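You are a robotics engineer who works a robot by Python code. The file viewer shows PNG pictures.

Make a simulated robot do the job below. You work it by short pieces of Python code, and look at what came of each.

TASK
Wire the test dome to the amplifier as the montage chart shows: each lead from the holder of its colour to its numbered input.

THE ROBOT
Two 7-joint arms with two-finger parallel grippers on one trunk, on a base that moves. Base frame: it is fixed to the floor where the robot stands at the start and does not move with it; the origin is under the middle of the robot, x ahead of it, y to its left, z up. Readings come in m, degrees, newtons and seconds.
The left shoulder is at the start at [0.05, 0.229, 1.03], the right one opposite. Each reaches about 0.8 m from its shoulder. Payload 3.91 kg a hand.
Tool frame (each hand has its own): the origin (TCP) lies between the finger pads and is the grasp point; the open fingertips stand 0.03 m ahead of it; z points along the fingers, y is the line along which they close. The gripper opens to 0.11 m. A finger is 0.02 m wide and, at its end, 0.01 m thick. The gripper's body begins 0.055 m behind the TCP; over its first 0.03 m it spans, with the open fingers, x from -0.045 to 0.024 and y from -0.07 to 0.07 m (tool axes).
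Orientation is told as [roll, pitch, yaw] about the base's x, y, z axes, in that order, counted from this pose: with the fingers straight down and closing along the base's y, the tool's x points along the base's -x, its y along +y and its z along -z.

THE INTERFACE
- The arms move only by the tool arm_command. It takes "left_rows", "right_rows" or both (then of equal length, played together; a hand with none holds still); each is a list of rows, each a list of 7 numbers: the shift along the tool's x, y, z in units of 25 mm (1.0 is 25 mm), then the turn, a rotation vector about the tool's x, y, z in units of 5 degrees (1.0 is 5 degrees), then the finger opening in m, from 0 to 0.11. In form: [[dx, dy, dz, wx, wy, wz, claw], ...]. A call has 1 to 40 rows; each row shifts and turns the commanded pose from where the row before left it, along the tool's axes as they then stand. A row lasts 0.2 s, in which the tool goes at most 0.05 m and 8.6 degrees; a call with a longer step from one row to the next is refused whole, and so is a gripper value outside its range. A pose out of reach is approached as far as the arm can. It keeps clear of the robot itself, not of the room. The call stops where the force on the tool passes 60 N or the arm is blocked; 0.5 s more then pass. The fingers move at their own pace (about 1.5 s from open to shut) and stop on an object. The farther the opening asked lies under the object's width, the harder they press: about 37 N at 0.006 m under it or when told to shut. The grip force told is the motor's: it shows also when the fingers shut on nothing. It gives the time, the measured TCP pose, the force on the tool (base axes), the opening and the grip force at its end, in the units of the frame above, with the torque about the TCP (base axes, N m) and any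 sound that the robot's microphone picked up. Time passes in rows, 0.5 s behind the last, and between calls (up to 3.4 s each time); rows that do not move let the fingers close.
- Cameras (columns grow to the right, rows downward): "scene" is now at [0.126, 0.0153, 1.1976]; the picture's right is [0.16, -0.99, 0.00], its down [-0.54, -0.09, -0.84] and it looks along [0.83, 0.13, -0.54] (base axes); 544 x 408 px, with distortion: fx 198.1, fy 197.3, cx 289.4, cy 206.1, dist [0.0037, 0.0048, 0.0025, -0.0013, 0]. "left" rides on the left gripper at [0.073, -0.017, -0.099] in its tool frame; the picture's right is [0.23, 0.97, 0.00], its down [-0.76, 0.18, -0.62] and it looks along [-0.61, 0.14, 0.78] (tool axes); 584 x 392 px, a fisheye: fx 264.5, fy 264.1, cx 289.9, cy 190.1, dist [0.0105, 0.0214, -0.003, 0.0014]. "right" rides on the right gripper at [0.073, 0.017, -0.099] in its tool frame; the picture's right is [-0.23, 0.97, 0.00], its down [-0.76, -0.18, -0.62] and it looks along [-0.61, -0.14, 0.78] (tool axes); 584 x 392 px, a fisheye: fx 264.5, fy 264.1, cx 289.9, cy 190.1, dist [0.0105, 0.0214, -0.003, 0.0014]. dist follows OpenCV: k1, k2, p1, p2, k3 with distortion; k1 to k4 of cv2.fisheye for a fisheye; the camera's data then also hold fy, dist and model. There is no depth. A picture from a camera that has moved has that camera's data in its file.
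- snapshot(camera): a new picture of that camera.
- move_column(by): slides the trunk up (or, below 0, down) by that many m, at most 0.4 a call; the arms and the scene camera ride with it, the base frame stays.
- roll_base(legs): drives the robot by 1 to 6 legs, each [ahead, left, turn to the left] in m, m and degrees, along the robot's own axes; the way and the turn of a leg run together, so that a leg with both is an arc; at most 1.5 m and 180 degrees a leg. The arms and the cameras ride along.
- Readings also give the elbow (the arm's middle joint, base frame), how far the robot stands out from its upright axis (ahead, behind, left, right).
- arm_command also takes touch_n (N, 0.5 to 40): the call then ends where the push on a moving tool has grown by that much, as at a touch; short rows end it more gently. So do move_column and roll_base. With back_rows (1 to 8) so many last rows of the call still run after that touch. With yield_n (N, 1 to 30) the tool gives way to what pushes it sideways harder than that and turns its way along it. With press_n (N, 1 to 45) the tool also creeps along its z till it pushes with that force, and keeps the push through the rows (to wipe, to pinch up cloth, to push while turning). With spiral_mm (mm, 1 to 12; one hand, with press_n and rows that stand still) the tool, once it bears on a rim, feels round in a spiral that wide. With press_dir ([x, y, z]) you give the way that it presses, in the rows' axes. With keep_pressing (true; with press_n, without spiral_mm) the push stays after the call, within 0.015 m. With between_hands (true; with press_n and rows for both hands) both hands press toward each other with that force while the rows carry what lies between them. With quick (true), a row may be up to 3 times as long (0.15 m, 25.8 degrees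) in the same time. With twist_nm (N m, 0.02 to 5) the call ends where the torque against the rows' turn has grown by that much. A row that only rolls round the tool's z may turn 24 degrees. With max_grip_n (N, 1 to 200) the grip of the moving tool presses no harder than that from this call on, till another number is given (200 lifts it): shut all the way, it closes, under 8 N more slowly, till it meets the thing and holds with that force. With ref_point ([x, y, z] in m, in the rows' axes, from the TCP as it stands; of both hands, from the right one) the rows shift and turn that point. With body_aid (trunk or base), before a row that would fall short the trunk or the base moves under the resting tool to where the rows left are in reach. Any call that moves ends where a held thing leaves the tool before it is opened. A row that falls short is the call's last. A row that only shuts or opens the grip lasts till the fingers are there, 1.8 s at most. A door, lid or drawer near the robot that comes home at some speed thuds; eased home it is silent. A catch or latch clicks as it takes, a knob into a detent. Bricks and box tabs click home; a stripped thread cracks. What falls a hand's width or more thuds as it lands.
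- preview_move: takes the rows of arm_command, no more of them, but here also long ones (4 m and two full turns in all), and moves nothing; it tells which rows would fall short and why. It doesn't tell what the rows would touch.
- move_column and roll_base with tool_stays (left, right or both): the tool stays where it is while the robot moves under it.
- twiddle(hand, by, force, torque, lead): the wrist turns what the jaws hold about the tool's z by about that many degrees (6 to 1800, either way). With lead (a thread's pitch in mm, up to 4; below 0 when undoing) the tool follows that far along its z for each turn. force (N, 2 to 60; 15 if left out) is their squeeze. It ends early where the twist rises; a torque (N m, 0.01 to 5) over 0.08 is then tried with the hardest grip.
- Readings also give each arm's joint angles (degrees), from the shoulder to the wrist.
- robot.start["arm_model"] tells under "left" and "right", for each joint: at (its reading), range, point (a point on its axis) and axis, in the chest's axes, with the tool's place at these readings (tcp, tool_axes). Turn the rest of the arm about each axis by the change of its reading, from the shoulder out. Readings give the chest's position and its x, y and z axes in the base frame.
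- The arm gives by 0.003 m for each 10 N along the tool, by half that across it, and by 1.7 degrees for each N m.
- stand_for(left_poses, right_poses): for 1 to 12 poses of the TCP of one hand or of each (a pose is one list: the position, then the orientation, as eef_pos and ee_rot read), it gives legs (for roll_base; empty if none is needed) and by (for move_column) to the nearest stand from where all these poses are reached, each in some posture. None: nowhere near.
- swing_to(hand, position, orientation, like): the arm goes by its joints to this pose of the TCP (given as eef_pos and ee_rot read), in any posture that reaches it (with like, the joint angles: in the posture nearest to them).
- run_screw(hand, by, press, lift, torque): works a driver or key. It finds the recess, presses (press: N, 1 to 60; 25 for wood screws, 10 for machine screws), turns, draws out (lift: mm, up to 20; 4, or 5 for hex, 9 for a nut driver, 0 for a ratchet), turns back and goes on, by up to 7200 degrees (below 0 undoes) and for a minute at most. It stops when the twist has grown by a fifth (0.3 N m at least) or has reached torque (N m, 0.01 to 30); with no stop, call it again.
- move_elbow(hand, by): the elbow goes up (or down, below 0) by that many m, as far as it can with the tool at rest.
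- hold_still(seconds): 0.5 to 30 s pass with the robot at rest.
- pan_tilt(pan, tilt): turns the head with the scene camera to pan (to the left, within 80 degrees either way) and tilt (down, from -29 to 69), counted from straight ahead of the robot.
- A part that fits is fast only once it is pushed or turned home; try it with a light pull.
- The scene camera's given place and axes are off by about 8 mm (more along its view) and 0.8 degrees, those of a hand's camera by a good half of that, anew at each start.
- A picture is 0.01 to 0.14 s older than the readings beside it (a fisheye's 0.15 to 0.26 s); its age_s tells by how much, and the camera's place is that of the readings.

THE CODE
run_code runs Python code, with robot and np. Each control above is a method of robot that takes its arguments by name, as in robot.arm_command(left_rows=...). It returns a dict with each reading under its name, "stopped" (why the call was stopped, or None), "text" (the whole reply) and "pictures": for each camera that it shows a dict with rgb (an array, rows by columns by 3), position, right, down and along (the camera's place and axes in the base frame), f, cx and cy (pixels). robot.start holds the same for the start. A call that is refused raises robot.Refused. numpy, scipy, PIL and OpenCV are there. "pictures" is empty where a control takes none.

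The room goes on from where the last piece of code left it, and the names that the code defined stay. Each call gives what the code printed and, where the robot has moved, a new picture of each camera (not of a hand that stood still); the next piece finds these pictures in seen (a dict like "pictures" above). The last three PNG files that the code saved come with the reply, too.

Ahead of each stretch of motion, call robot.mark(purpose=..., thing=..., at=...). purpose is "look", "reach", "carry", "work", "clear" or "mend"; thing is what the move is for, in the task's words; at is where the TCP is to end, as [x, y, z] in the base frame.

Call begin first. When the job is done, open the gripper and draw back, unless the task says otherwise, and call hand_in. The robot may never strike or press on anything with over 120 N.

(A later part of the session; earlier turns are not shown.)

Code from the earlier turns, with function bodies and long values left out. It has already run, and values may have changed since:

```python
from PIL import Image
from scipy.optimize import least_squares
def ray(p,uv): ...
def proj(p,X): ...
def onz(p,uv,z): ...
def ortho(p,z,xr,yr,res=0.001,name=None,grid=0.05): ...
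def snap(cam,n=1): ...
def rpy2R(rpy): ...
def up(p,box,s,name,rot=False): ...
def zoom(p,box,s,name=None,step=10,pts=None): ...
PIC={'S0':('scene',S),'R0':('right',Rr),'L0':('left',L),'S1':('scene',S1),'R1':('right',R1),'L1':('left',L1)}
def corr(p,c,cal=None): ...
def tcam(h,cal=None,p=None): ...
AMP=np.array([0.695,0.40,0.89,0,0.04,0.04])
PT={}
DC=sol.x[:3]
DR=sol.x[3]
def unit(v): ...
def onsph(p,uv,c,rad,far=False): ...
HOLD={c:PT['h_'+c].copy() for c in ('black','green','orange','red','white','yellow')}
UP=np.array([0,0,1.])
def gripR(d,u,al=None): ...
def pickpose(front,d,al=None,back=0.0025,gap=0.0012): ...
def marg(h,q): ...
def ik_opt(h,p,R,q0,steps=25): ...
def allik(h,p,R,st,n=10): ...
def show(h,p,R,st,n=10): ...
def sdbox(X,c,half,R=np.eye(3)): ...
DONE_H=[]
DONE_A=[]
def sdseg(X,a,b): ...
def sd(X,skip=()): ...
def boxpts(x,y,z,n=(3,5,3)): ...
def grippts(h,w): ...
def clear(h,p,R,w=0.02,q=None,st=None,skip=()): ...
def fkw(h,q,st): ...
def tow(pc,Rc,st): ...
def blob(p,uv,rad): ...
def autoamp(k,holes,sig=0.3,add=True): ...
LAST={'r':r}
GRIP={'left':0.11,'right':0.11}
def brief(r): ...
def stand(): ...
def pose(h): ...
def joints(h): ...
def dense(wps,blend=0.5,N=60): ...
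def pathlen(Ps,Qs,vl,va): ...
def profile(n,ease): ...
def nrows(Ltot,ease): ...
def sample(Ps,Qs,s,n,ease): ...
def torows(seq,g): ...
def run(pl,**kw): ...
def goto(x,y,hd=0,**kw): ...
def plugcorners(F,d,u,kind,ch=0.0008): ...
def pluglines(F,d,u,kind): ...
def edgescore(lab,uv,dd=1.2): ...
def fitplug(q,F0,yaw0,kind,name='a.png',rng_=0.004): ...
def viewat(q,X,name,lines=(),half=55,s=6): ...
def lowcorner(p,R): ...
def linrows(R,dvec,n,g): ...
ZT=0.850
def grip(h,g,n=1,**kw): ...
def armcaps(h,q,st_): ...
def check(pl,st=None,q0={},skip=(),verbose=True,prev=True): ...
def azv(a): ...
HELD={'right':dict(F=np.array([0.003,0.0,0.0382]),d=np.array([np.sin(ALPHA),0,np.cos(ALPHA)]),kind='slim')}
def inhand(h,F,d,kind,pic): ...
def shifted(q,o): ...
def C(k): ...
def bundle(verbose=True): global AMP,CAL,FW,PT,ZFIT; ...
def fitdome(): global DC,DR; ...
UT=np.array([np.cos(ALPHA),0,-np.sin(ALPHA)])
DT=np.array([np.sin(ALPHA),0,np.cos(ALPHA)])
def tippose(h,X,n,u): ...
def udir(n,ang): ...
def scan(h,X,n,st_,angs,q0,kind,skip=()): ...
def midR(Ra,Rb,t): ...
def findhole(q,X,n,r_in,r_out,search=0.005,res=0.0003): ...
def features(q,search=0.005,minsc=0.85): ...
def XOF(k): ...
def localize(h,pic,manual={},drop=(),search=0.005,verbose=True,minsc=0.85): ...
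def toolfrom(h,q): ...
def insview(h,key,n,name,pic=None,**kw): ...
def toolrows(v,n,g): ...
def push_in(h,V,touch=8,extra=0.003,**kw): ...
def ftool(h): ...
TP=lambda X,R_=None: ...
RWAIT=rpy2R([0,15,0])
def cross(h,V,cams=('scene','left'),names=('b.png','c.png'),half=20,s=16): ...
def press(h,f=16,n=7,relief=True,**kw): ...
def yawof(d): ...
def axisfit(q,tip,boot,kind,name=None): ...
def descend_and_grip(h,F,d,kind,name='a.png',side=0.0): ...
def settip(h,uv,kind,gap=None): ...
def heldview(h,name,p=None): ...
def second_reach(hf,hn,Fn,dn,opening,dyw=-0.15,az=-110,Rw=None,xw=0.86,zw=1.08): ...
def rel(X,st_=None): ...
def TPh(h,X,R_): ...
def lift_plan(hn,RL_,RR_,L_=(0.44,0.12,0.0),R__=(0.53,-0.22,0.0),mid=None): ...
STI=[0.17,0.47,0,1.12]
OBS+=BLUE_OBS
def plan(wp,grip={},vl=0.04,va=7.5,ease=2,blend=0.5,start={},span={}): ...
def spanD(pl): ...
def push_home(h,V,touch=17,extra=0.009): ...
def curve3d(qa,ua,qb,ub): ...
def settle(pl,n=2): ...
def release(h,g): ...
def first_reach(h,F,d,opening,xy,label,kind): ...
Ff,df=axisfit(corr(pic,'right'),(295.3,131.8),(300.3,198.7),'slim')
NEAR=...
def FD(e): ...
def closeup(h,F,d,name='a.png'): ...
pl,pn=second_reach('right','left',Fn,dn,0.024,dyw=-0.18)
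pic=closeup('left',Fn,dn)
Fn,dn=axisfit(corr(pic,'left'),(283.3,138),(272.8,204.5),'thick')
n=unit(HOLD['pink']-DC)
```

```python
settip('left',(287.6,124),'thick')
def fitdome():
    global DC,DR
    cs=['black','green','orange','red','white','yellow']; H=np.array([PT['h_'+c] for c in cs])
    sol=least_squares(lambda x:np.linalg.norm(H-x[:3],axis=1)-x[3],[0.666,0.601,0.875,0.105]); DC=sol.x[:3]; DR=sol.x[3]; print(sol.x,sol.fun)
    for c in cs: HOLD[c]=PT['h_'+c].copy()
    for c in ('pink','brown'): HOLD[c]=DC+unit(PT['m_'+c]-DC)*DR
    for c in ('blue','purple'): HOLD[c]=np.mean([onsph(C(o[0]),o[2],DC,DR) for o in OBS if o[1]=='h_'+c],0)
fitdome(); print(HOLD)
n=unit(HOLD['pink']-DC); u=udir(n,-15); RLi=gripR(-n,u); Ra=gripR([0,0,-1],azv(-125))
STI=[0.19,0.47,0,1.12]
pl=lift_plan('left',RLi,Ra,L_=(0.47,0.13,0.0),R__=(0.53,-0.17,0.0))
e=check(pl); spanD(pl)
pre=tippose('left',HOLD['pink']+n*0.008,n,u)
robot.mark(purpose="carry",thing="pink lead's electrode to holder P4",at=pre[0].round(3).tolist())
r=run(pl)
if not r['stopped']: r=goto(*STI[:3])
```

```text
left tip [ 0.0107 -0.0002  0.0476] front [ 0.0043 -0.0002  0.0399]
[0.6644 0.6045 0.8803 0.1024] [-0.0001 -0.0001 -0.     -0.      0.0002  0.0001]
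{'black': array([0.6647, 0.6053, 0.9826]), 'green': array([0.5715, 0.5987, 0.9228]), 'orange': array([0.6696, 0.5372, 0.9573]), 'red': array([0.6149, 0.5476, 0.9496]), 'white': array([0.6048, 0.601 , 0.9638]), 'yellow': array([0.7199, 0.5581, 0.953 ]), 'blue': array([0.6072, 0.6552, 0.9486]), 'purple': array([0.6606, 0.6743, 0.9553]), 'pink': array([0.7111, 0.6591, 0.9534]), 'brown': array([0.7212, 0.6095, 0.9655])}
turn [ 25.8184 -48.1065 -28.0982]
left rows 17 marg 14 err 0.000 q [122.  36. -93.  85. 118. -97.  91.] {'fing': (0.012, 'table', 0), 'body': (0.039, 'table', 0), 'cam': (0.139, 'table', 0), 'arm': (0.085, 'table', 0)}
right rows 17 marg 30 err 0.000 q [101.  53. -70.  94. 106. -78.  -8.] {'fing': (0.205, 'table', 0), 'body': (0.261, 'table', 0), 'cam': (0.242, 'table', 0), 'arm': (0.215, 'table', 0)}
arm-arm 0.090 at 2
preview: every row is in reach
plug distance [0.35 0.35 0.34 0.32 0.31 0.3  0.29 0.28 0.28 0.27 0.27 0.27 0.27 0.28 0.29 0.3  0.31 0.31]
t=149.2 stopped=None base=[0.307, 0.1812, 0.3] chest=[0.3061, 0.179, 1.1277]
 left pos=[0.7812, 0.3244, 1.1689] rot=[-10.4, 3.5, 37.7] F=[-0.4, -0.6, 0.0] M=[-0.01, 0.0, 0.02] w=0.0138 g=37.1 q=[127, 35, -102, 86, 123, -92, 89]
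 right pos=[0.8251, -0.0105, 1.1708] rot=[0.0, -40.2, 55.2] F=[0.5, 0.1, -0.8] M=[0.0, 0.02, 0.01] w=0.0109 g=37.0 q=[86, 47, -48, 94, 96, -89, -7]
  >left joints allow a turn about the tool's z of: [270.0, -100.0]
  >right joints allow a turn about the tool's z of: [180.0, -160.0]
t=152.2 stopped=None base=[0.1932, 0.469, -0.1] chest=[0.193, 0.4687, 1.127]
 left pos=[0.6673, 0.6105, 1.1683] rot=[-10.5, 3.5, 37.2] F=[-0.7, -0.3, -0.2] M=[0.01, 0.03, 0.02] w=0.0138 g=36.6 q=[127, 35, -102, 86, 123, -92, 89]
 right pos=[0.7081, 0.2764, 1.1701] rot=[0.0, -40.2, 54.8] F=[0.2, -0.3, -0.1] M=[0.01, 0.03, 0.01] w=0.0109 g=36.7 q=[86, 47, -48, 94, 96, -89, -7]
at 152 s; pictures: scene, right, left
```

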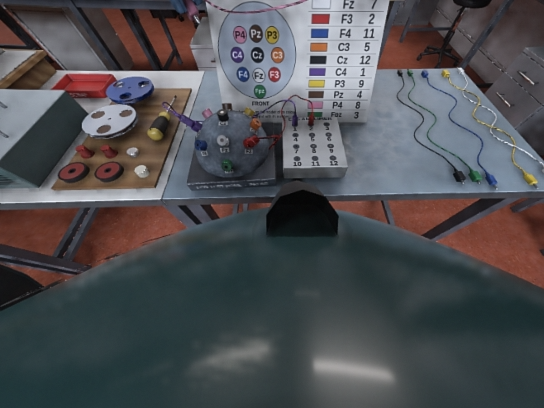

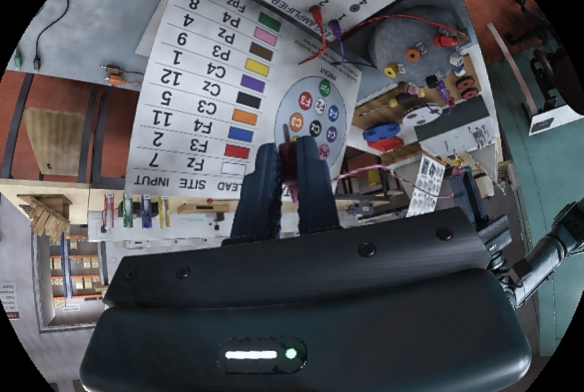

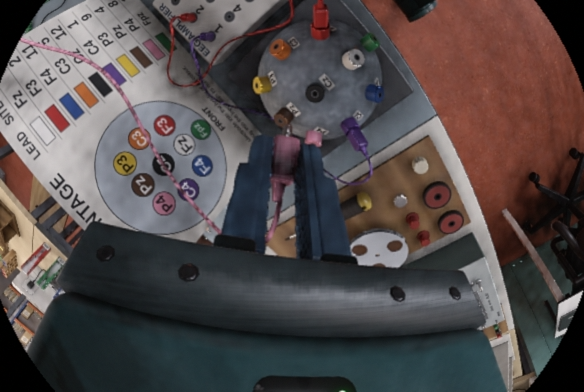

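```python
def approach_dome(c,n,u,rightX,Ra,via=np.array([0,0,0.03]),rspan=(0,0.8)):
    wl=[tippose('left',HOLD[c]+n*0.06+via,n,u),tippose('left',HOLD[c]+n*0.028,n,u),tippose('left',HOLD[c]+n*0.008,n,u)]
    pl=plan({'left':wl,'right':[TPh('right',rightX,Ra)]},vl=0.03,span={'right':rspan})
    check(pl); spanD(pl); return run(settle(pl))
r=approach_dome('pink',n,u,[0.73,0.40,1.09],Ra)
V=insview('left','h_pink',n,'a.png',minsc=0.75)
cross('left',V,cams=('scene','right'),half=16,s=20)
```

```text
left rows 10 marg 20 err 0.000 q [ 99.  45. -91.  88. 101. -86.  81.] {'fing': (0.022, 'hpink', 9), 'body': (0.067, 'hpurple', 9), 'cam': (0.111, 'hpurple', 9), 'arm': (0.123, 'hpurple', 9)}
right rows 10 marg 31 err 0.000 q [ 98.  40. -72.  97.  96. -72.   4.] {'fing': (0.176, 'a2', 7), 'body': (0.2, 'chart', 7), 'cam': (0.252, 'amp', 7), 'arm': (0.259, 'table', 0)}
arm-arm 0.206 at 9
preview: every row is in reach
plug distance [0.31 0.31 0.31 0.31 0.31 0.31 0.31 0.31 0.3  0.3  0.3 ]
t=154.7 stopped=None base=[0.1933, 0.4688, -0.1] chest=[0.1914, 0.4676, 1.1213]
 left pos=[0.7204, 0.6814, 1.007] rot=[-10.3, 3.6, 38.2] F=[0.7, -0.4, 0.1] M=[0.0, -0.02, 0.0] w=0.0138 g=36.8 q=[112, 44, -110, 87, 112, -78, 78]
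 right pos=[0.7148, 0.3787, 1.1355] rot=[0.1, -40.2, 54.8] F=[0.4, -0.1, -0.5] M=[0.01, -0.01, 0.0] w=0.0109 g=37.4 q=[86, 35, -54, 96, 87, -84, 5]
  >left joints allow a turn about the tool's z of: [250.0, -100.0]
  >right joints allow a turn about the tool's z of: [170.0, -170.0]
left off mm [-0.8  0.1 -1.5] [-0.01  0.08 -0.1 ] {'h_blue': [0.1, 0.3], 'h_pink': [-0.1, -1.1], 'h_brown': [0.0, 0.3]}
box (247, 77, 327, 157) s 8
standoff 0.0078 miss side -0.9 depth 1.5 tilt 0.2
scene off mm [ 0.1  0.  -0.4] [-0.02  0.02  0.02] {3: [0.1, 0.1], 4: [-0.1, -0.0], 5: [0.0, 0.0], 6: [-0.1, -0.1], 7: [-0.0, -0.1], 10: [0.0, 0.1], 11: [-0.0, -0.0], 12: [-0.1, -0.0], 'h_green': [-0.1, -0.2], 'h_orange': [0.0, 0.0], 'h_white': [0.0, 0.1], 'h_blue': [0.2, 0.1]}
box (184, 89, 216, 121) s 20
right off mm [-0.4 -0.7 -1. ] [-0.18  0.04  0.03] {'h_orange': [0.1, -0.0], 'h_white': [-0.0, -0.1], 'h_yellow': [-0.1, -0.1]}
box (385, 73, 417, 105) s 20
at 155 s; pictures: scene, right, left, a.png, b.png, c.png
```

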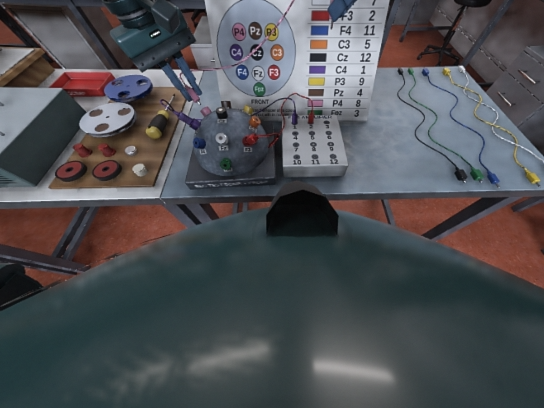

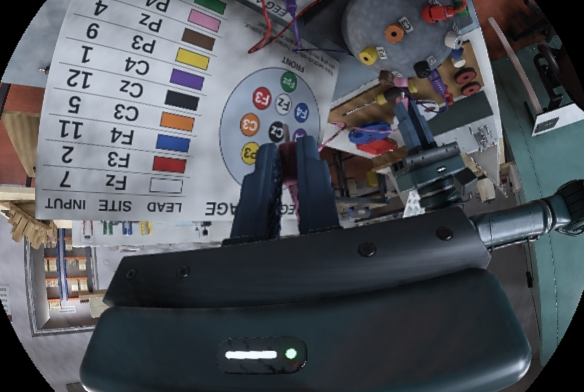

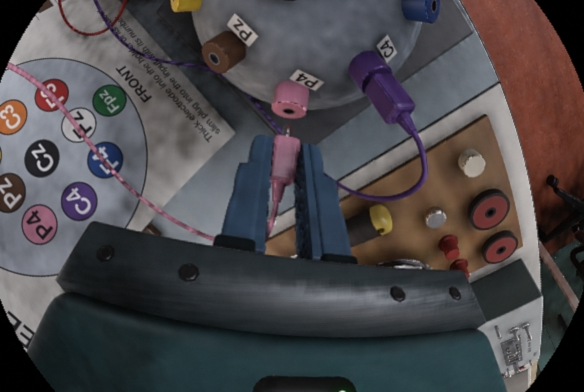

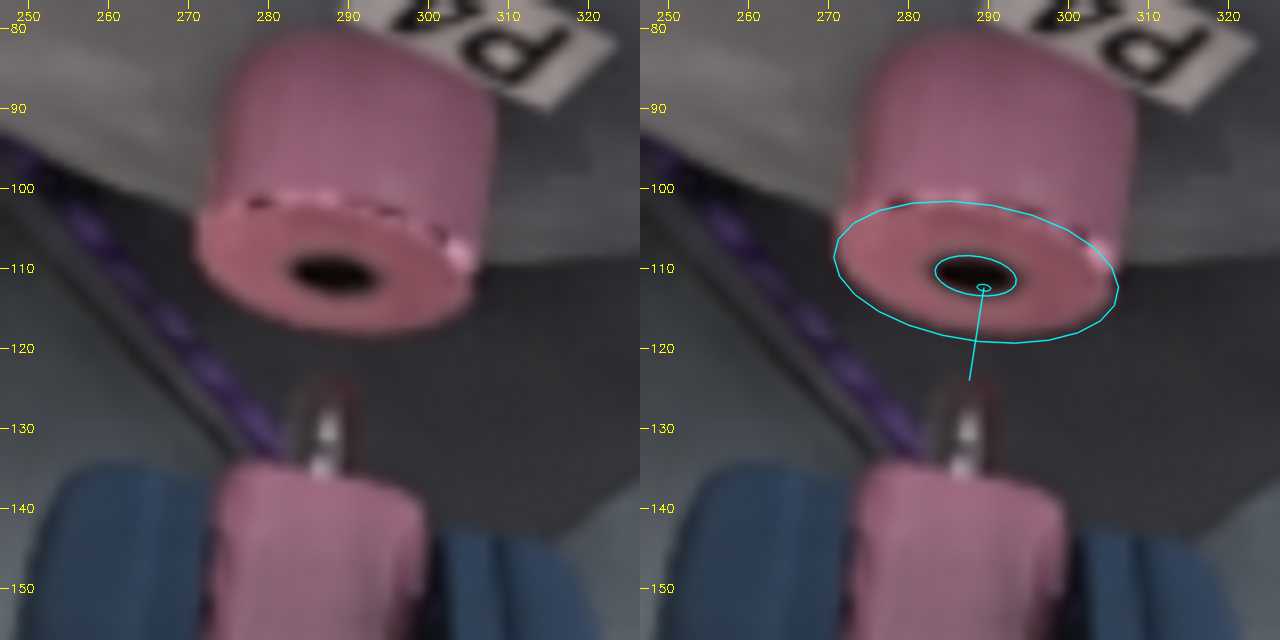

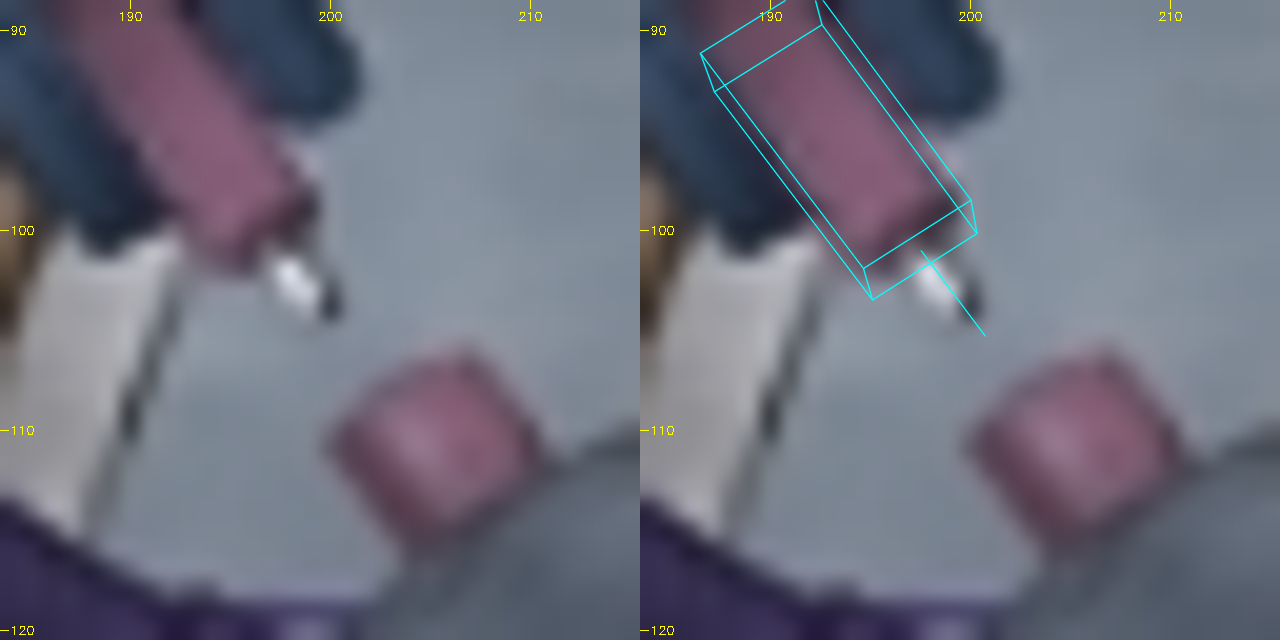

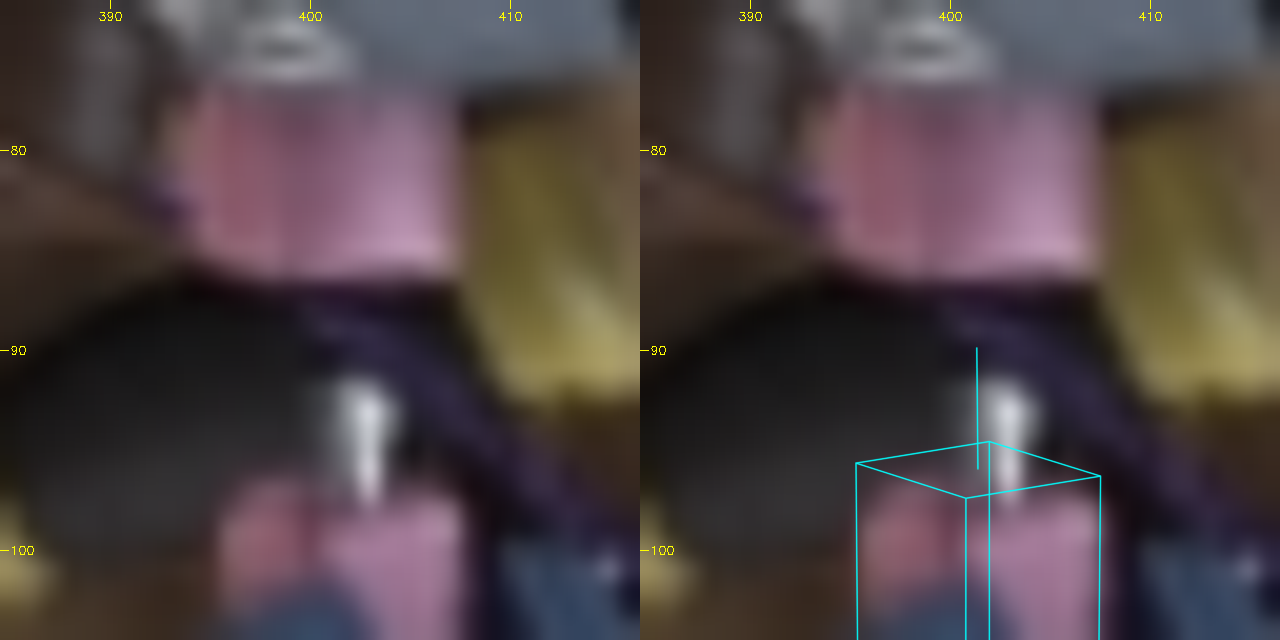

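```python
def depth_from(h,V,cam,key,uv_hole,uv_pin):
    q,_,_=localize(cam,snap(cam,1),verbose=False); X=XOF(key); R=V['R']; d=R@DT; u_=R@UT; y=R[:,1]
    J=lambda v:(proj(q,X+v*0.001)-proj(q,X))/0.001
    a=unit(J(d)); nrm=np.array([-a[1],a[0]]); e=(np.array(uv_hole)-np.array(uv_pin))@nrm
    print('px/mm depth %.2f side %.2f'%(J(u_)@nrm/1000,J(y)@nrm/1000),'-> depth %.1f mm'%((e-(J(y)@nrm)*V['miss'][1])/(J(u_)@nrm)*1000))
depth_from('left',V,'right','h_pink',(400.9,86),(401.7,97))
print(V['miss'])
```

```text
px/mm depth 0.40 side 0.49 -> depth -0.5 mm
[ 0.0012 -0.0009 -0.001 ]
at 155 s; pictures: none, as the robot has not moved
```

```python
def setmiss(V,side=None,depth=None):
    s=V['miss'][1] if side is None else side/1000; dd=V['miss']@UT if depth is None else depth/1000; V['miss']=np.array([0,s,0])+UT*dd
setmiss(V,depth=0.2); V['s']=0.0083
robot.mark(purpose="work",thing="pink lead's electrode into holder P4",at=tippose('left',HOLD['pink']-n*0.01,n,u)[0].round(3).tolist())
r=push_home('left',V,touch=16,extra=0.012)
V2=insview('left','h_pink',n,'a.png',drop=['h_pink'],minsc=0.75)
```

```text
t=157.4 stopped=stopped in row 11 (left hand): the force on the tool changed by as much as was asked; the commanded pose now lies on the row's line, as far along as the tool got base=[0.1933, 0.4687, -0.2] chest=[0.1913, 0.4676, 1.1212]
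 left pos=[0.7163, 0.6732, 1.0034] rot=[-10.8, 3.1, 38.0] F=[1.8, 1.3, 2.2] M=[0.02, -0.09, 0.02] w=0.0138 g=37.0 q=[112, 44, -109, 89, 110, -76, 80]
 right pos=[0.7147, 0.3784, 1.1358] rot=[0.1, -40.2, 54.8] F=[0.4, -0.1, -0.2] M=[-0.03, 0.01, -0.02] w=0.0109 g=37.1 q=[86, 35, -54, 96, 87, -84, 5]
  >left joints allow a turn about the tool's z of: [250.0, -100.0]
  >stopped in row 11 (left hand): the force on the tool changed by as much as was asked; the commanded pose now lies on the row's line, as far along as the tool got
force along pin 3.1 side -0.5 depth -0.2
left off mm [-0.6 -0.7 -1.1] [-0.08  0.    0.  ] {'h_yellow': [-0.5, 0.2], 'h_blue': [-0.1, 0.2], 'h_brown': [0.5, -0.6]}
box (249, 84, 329, 164) s 8
standoff -0.0001 miss side 2.5 depth -1.0 tilt 0.6
at 158 s; pictures: scene, left, a.png
```

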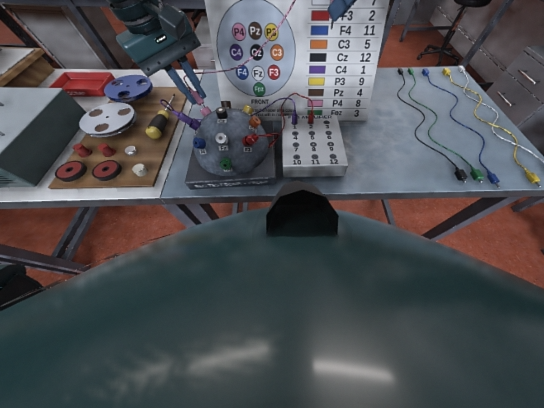

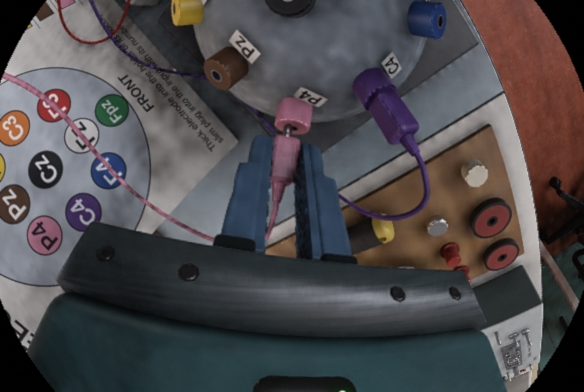

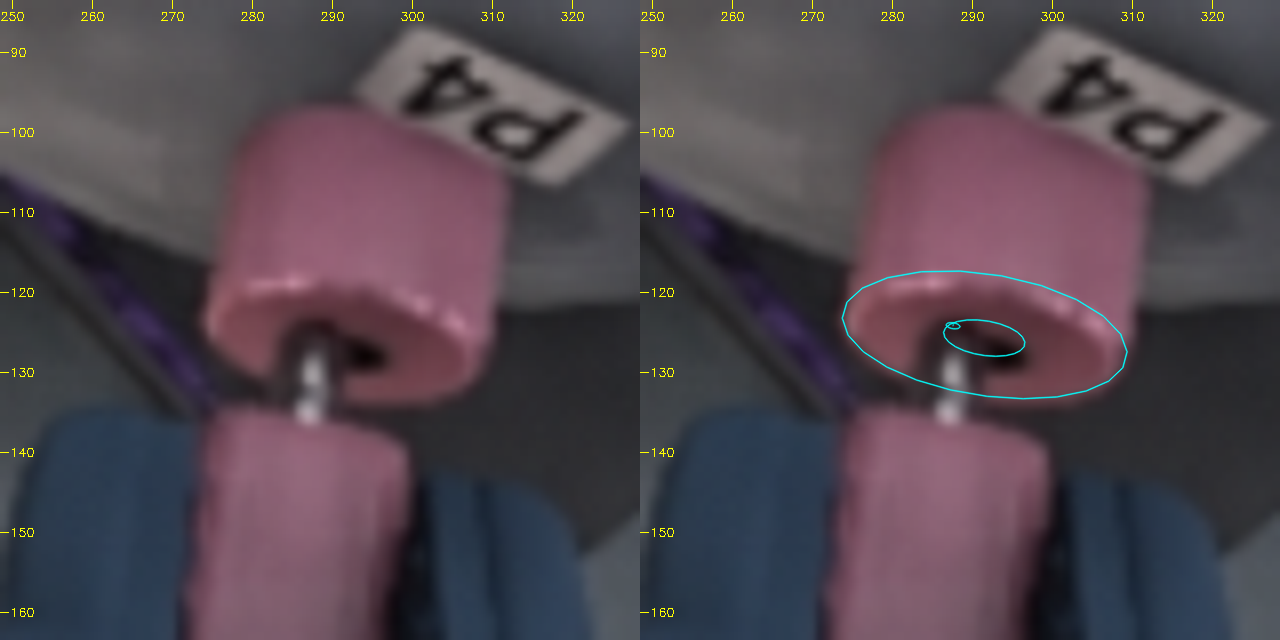

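```python
def contact_miss(h,uv_hole):
    q=tcam(h); dr=ray(q,uv_hole); T=HELD[h]['T']; X=q['position']+dr*((T-q['position'])@DT)/(dr@DT); m=X-T
    print('miss side %.1f depth %.1f'%(m[1]*1000,m@UT*1000)); return m
m=contact_miss('left',(291.5,127.2))
def reseat(h,m,f=16):
    rows=toolrows(-DT*0.002+m*0.3,1,0.0)+toolrows(m*0.7,1,0.0)+toolrows(DT*0.001,1,0.0)
    brief(robot.arm_command(**{h+'_rows':rows}))
    r=brief(robot.arm_command(**{h+'_rows':[[0,0,0,0,0,0,0.0]]*4},press_n=f,press_dir=DT.tolist(),spiral_mm=4)); ftool(h); return r
robot.mark(purpose="mend",thing="pink lead's electrode into holder P4",at=tippose('left',HOLD['pink']-n*0.01,n,u)[0].round(3).tolist())
r=reseat('left',m*0.85)
V2=insview('left','h_pink',n,'a.png',drop=['h_pink'],minsc=0.75)
```

```text
miss side 2.9 depth -3.2
t=158.7 stopped=None base=[0.1933, 0.4688, -0.1] chest=[0.1913, 0.4675, 1.1213]
 left pos=[0.7172, 0.6767, 0.9997] rot=[-10.4, 3.4, 38.2] F=[-0.4, -0.2, -0.4] M=[-0.02, -0.02, 0.03] w=0.0138 g=37.1 q=[111, 44, -109, 88, 110, -77, 80]
 right pos=[0.7148, 0.3786, 1.1357] rot=[0.1, -40.2, 54.8] F=[0.0, -0.3, -0.6] M=[0.02, 0.05, -0.03] w=0.0109 g=36.4 q=[86, 35, -54, 96, 87, -84, 5]
  >left joints allow a turn about the tool's z of: [250.0, -100.0]
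t=162.1 stopped=stopped in row 4 (left hand): it sank and bears again, or is held from two sides; the commanded pose is now the measured one base=[0.1933, 0.4686, -0.2] chest=[0.1912, 0.4675, 1.1211]
 left pos=[0.7116, 0.6704, 0.9927] rot=[-10.4, 0.6, 38.5] F=[1.1, -0.2, 0.4] M=[0.04, 0.01, 0.02] w=0.0138 g=36.8 q=[111, 44, -110, 92, 107, -75, 84]
 right pos=[0.7147, 0.3783, 1.1357] rot=[0.1, -40.2, 54.8] F=[0.3, 0.4, 1.5] M=[-0.03, -0.02, 0.0] w=0.0109 g=37.2 q=[86, 35, -54, 96, 87, -84, 5]
  >left joints allow a turn about the tool's z of: [250.0, -90.0]
  >the left tool went since the first touch: [-0.0039, -0.0042, -0.0033]
  >heard: snap
  >stopped in row 4 (left hand): it sank and bears again, or is held from two sides; the commanded pose is now the measured one
force along pin 0.7 side -0.9 depth -0.4
left off mm [-0.5 -1.1 -1.7] [-0.05  0.03 -0.  ] {'h_blue': [-0.1, -0.0], 'h_brown': [0.1, -0.1]}
box (246, 90, 326, 170) s 8
standoff -0.0097 miss side -0.1 depth 2.4 tilt 2.9
at 162 s; pictures: scene, left, a.png
```

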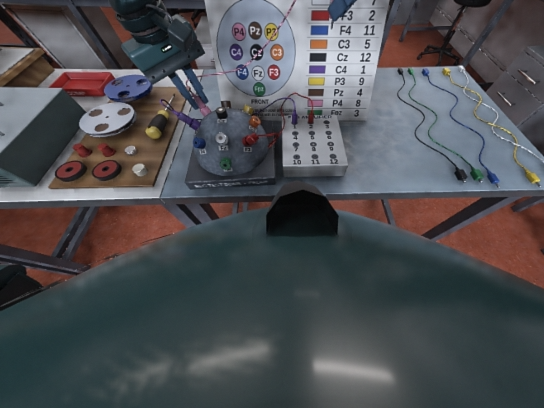

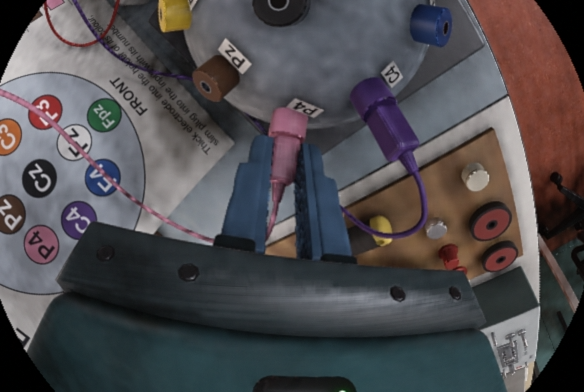

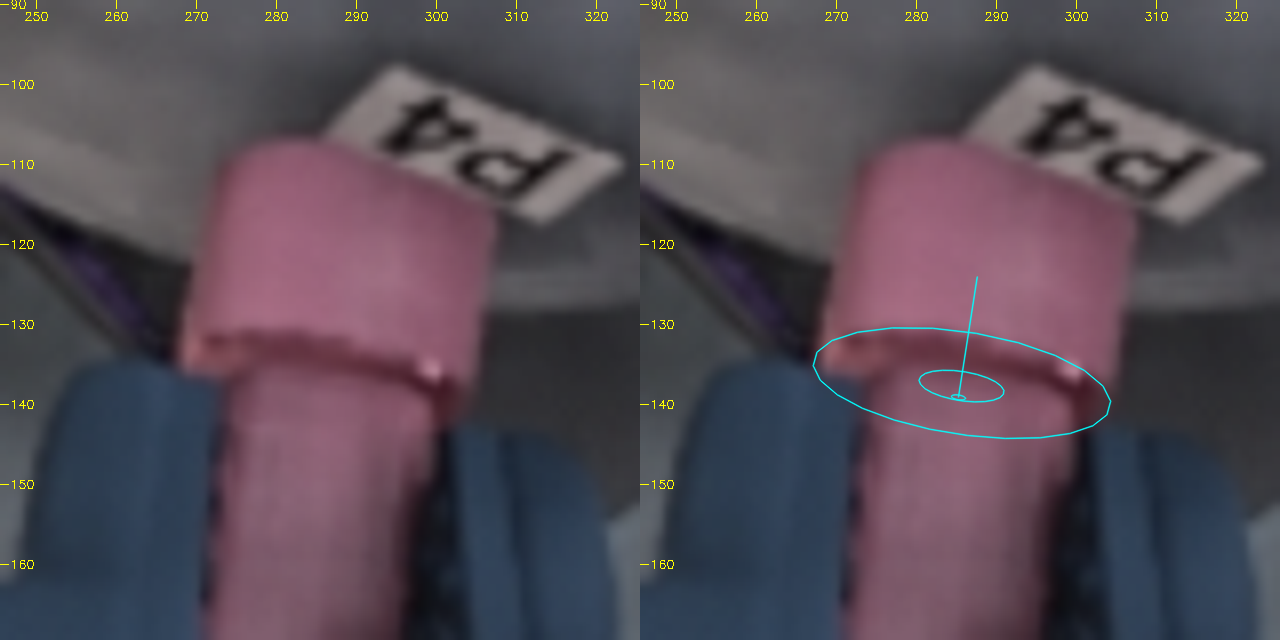

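```python
DONE_H.append('pink')
def leave_dome_to_amp(c,num,vias,Ra,label,pw=np.array([0.56,0.64,1.15]),Rw=None,lvia=np.array([-0.04,0.0,0.12]),off=np.zeros(3),so=0.006,rspan=(0.15,1),go=True):
    robot.mark(purpose="clear",thing=label+" lead's electrode",at=np.round(pw,3).tolist())
    if GRIP['left']==0: r=release('left',0.026)
    p,R=pose('left'); Rw=RWAIT if Rw is None else Rw
    wpL=[(p-R[:,2]*0.055+R[:,0]*0.005,R),(p+lvia,midR(R,Rw,0.4)),(pw,Rw)]
    wpR=[TPh('right',X,Ra) for X in vias]+[TPh('right',PT[num]+off+[0,0,0.03],Ra),TPh('right',PT[num]+off+[0,0,so],Ra)]
    pl=plan({'left':wpL,'right':wpR},vl=0.03,span={'right':rspan,'left':(0,0.8)})
    check(pl)
    if not go: return pl
    robot.mark(purpose="carry",thing=label+" lead's plug to input %d"%num,at=wpR[-1][0].round(3).tolist())
    return run(settle(pl))
def release(h,g):
    r=LAST['r']; R=rpy2R(r[h+'_ee_rot']); f=R.T@np.array(r[h+'_contact_force']); fa=-f@HELD[h]['d']; rows=[]
    if fa>4: rows+=toolrows(-HELD[h]['d']*fa*0.00036,1,0.0)
    rows+=[[0,0,0,0,0,0,g]]; GRIP[h]=g
    return brief(robot.arm_command(**{h+'_rows':rows}))
r=leave_dome_to_amp('pink',8,[[0.76,0.46,1.05],[0.715,0.45,1.01],[0.668,0.412,0.97]],Ra,'pink')
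V=insview('right',8,UP,'a.png',minsc=0.8)
up(snap('left',2),(60,90,340,270),5,'b.png',True); up(snap('scene',2),(150,50,360,190),6,'c.png')
```

```text
t=162.7 stopped=None base=[0.1933, 0.4687, -0.2] chest=[0.1913, 0.4676, 1.1213]
 left pos=[0.7118, 0.6694, 0.9926] rot=[-10.4, 0.6, 38.5] F=[-0.9, 0.2, -0.5] M=[0.01, 0.02, -0.01] w=0.0255 g=0.0 q=[111, 44, -110, 92, 107, -75, 84]
 right pos=[0.7148, 0.3786, 1.1359] rot=[0.1, -40.2, 54.8] F=[0.0, -0.5, 0.3] M=[0.01, 0.01, 0.02] w=0.0109 g=36.6 q=[86, 35, -54, 96, 87, -84, 5]
  >left joints allow a turn about the tool's z of: [250.0, -90.0]
left rows 15 marg 7 err 0.000 q [ 128.   41. -101.   99.  134. -108.   62.] {'fing': (0.002, 'hpink', 0), 'body': (0.06, 'hpurple', 0), 'cam': (0.109, 'hpurple', 0), 'arm': (0.115, 'hpurple', 0)}
right rows 15 marg 25 err 0.000 q [ 70.  48. -73. 119.  70. -59.  15.] {'fing': (0.021, 'amp', 14), 'body': (0.077, 'amp', 14), 'cam': (0.079, 'amp', 14), 'arm': (0.117, 'amp', 14)}
arm-arm 0.137 at 6
preview: every row is in reach
t=166.2 stopped=None base=[0.1933, 0.4688, -0.1] chest=[0.1926, 0.4683, 1.1199]
 left pos=[0.5585, 0.6425, 1.1496] rot=[0.0, 15.0, 0.0] F=[0.0, -0.3, -0.4] M=[0.01, -0.02, -0.05] w=0.0255 g=0.0 q=[126, 42, -97, 99, 133, -109, 64]
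 right pos=[0.6501, 0.3902, 0.9427] rot=[0.1, -40.2, 54.8] F=[0.2, 0.6, -0.1] M=[0.01, -0.01, 0.03] w=0.0109 g=36.8 q=[62, 45, -63, 119, 67, -65, 13]
  >left joints allow a turn about the tool's z of: [240.0, -130.0]
  >right joints allow a turn about the tool's z of: [200.0, -190.0]
right off mm [-0.3 -1.8 -2. ] [-0.01  0.05  0.17] {3: [0.0, -0.1], 5: [0.2, -0.1], 6: [-0.2, 0.0], 7: [0.2, -0.2], 8: [0.3, -0.0], 9: [0.1, -0.2], 10: [-0.2, 0.0], 11: [-0.2, 0.0], 12: [-0.3, 0.1], 'h_orange': [0.3, 0.3]}
box (245, 81, 325, 161) s 8
standoff 0.0037 miss side 1.2 depth -1.8 tilt 0.2
at 166 s; pictures: scene, right, left, a.png, b.png, c.png
```

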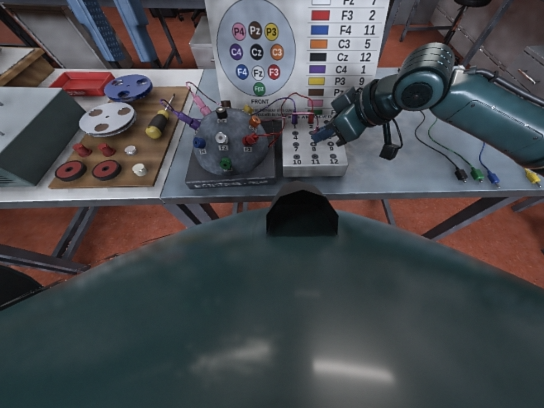

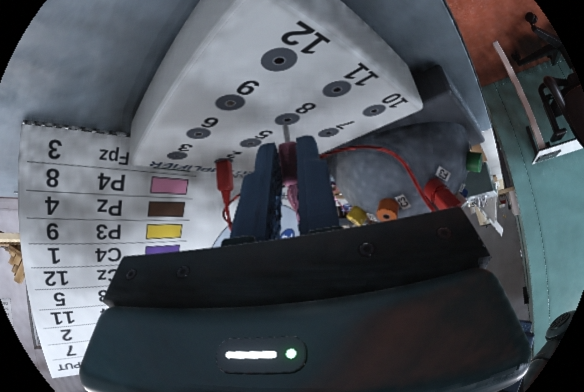

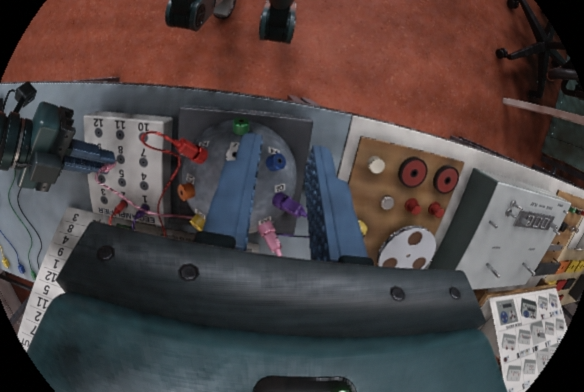

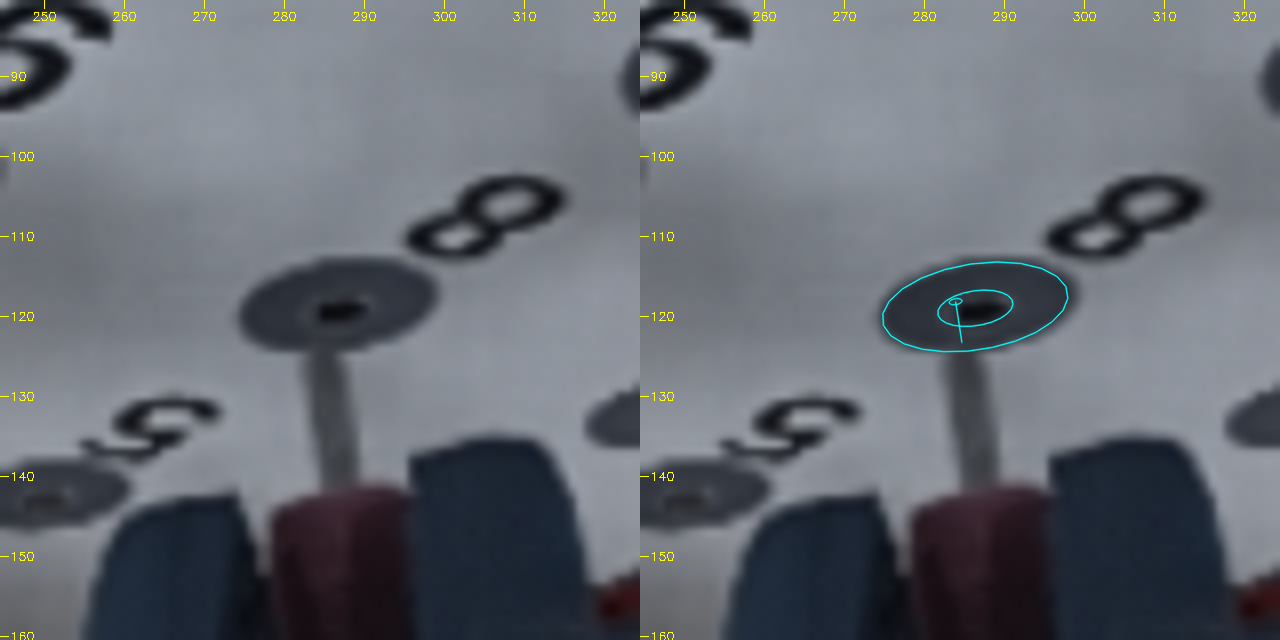

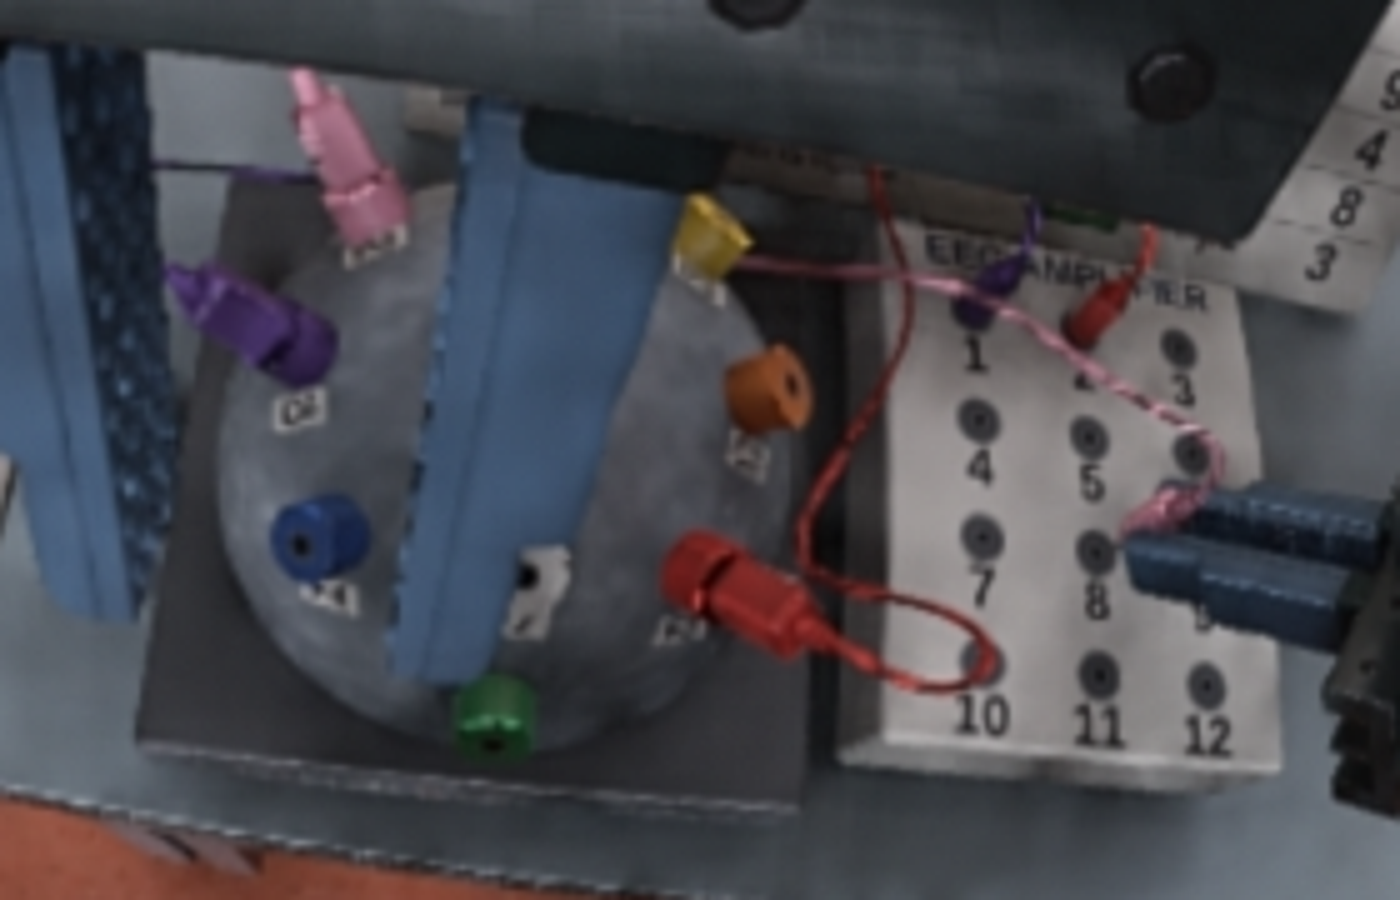

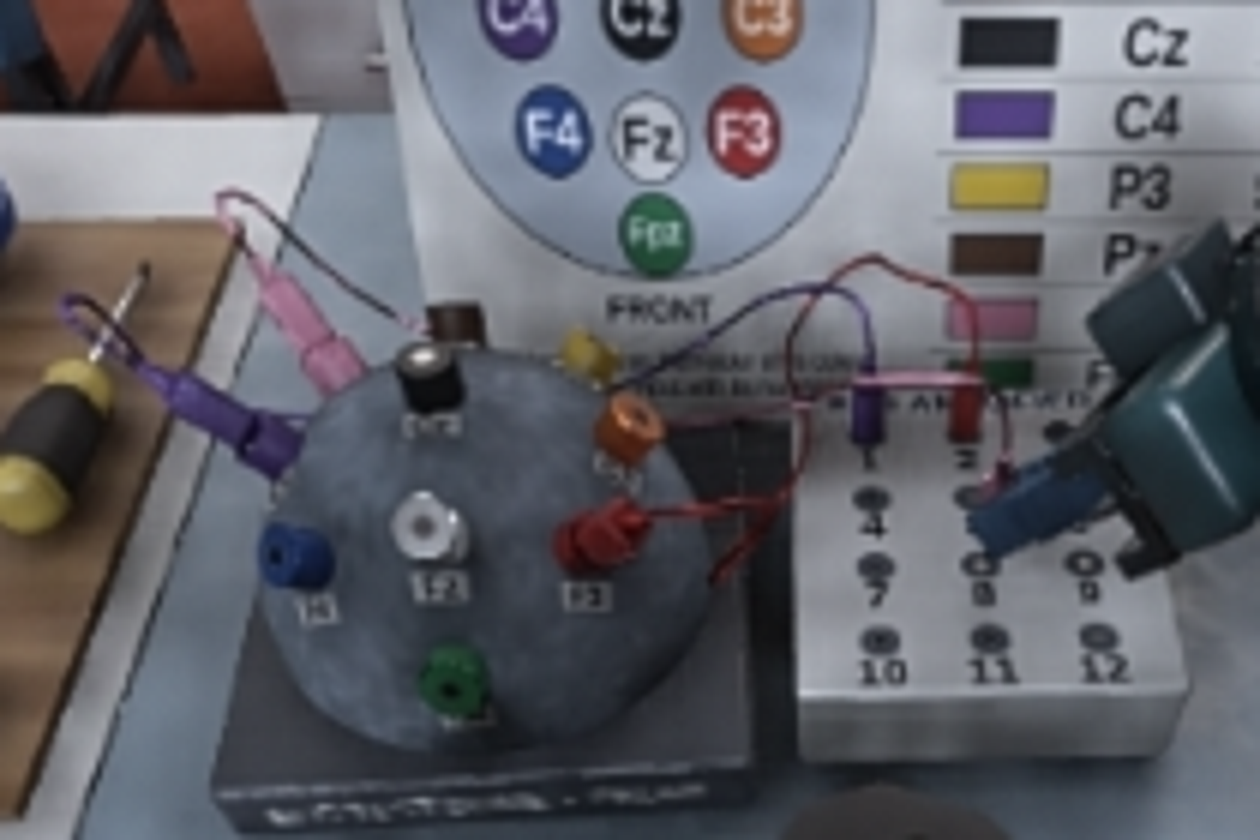

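```python
setmiss(V,side=1.4)
robot.mark(purpose="work",thing="pink lead's plug into input 8",at=TPh('right',PT[8]-[0,0,0.014],Ra)[0].round(3).tolist())
r=push_home('right',V,touch=16,extra=0.012)
V2=insview('right',8,UP,'a.png',drop=[8])
```

```text
t=170.9 stopped=stopped in row 21 (right hand): the force on the tool changed by as much as was asked; the commanded pose now lies on the row's line, as far along as the tool got base=[0.1933, 0.4688, -0.1] chest=[0.1925, 0.4683, 1.1198]
 left pos=[0.5583, 0.6427, 1.1498] rot=[0.0, 15.0, 0.1] F=[-0.3, -0.6, 0.4] M=[-0.01, -0.01, 0.03] w=0.0255 g=0.1 q=[126, 42, -97, 99, 133, -109, 64]
 right pos=[0.6511, 0.3931, 0.9248] rot=[-0.5, -40.6, 55.1] F=[0.9, 0.6, 2.8] M=[0.03, -0.04, 0.0] w=0.0109 g=36.2 q=[59, 45, -64, 119, 64, -63, 13]
  >right joints allow a turn about the tool's z of: [200.0, -190.0]
  >heard: snap
  >stopped in row 21 (right hand): the force on the tool changed by as much as was asked; the commanded pose now lies on the row's line, as far along as the tool got
force along pin 2.8 side -0.4 depth -1.0
right off mm [-0.7 -2.1 -1.2] [-0.04  0.06 -0.01] {3: [0.0, -0.0], 6: [-0.1, 0.0], 9: [-0.0, -0.1], 10: [-0.1, 0.0], 11: [0.4, 0.0], 12: [-0.2, -0.1]}
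box (246, 93, 326, 173) s 8
standoff -0.0141 miss side -0.1 depth 0.5 tilt 0.7
at 171 s; pictures: scene, right, a.png
```

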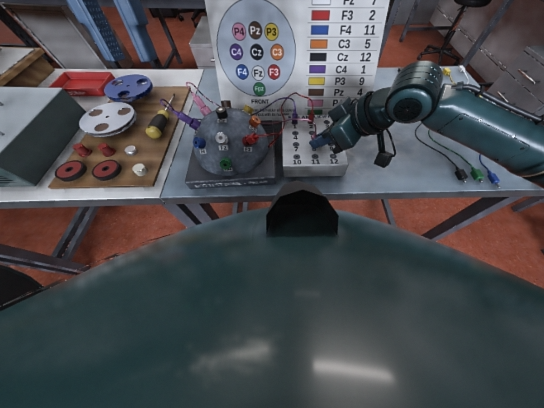

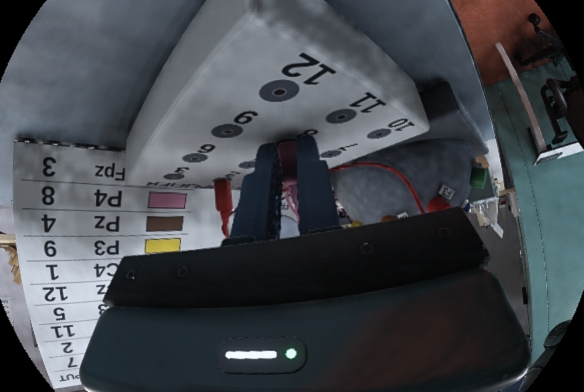

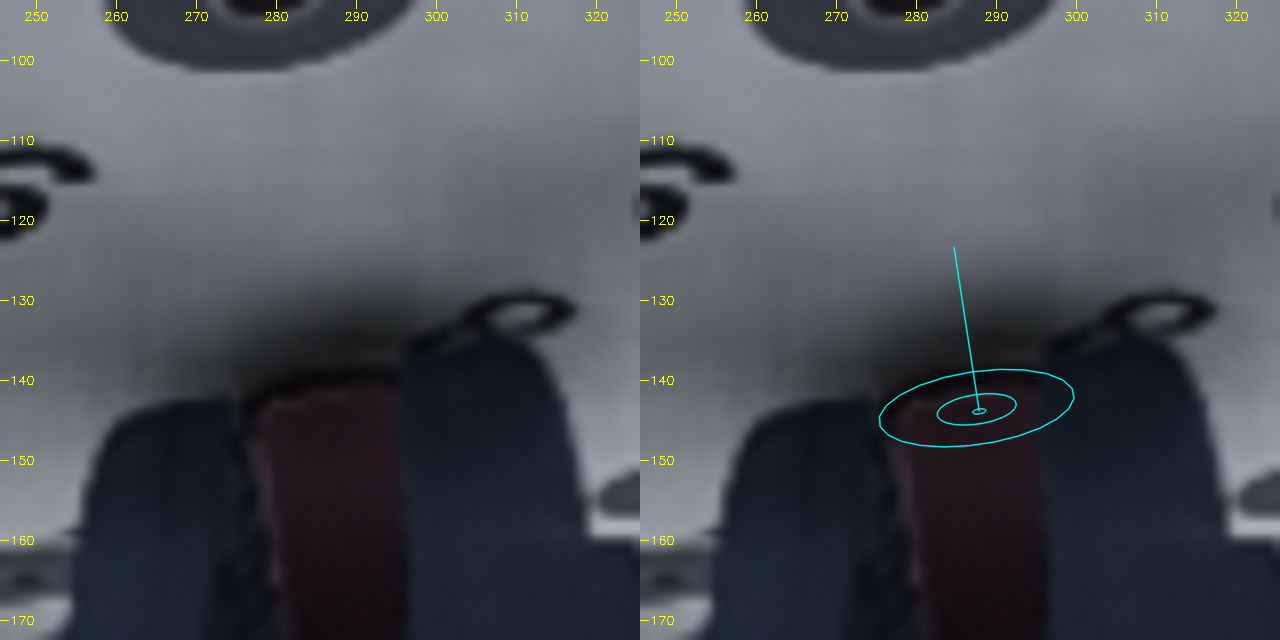

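```python
DONE_A.append(8)
ims=[]
for k in ('R2','R3','R4','R5','R11'):
    ims.append(ortho(C(k),ZT+0.002,(1.02,1.11),(0.2,0.72),0.00035,grid=0.05))
Image.fromarray(np.vstack(ims)).save('a.png')
up(PIC['L4'][1],(220,0,480,150),5,'b.png')
q=C('L4'); print(q['position'])
for z in (0.6,0.7,0.8,0.9): print(z,onz(q,(350,35),z),onz(q,(440,22),z),onz(q,(462,12),z))
up(PIC['L5'][1],(0,40,240,330),4,'c.png')
```

```text
[0.6595 0.1307 1.0248]
0.6 [0.1787 0.2453 0.6   ] [-0.0526  0.5235  0.6   ] [-0.1962  0.6399  0.6   ]
0.7 [0.2919 0.2183 0.7   ] [0.115 0.431 0.7  ] [0.0052 0.52   0.7   ]
0.8 [0.4051 0.1914 0.8   ] [0.2827 0.3385 0.8   ] [0.2067 0.4002 0.8   ]
0.9 [0.5183 0.1644 0.9   ] [0.4503 0.2461 0.9   ] [0.4081 0.2803 0.9   ]
at 171 s; pictures: a.png, b.png, c.png
```

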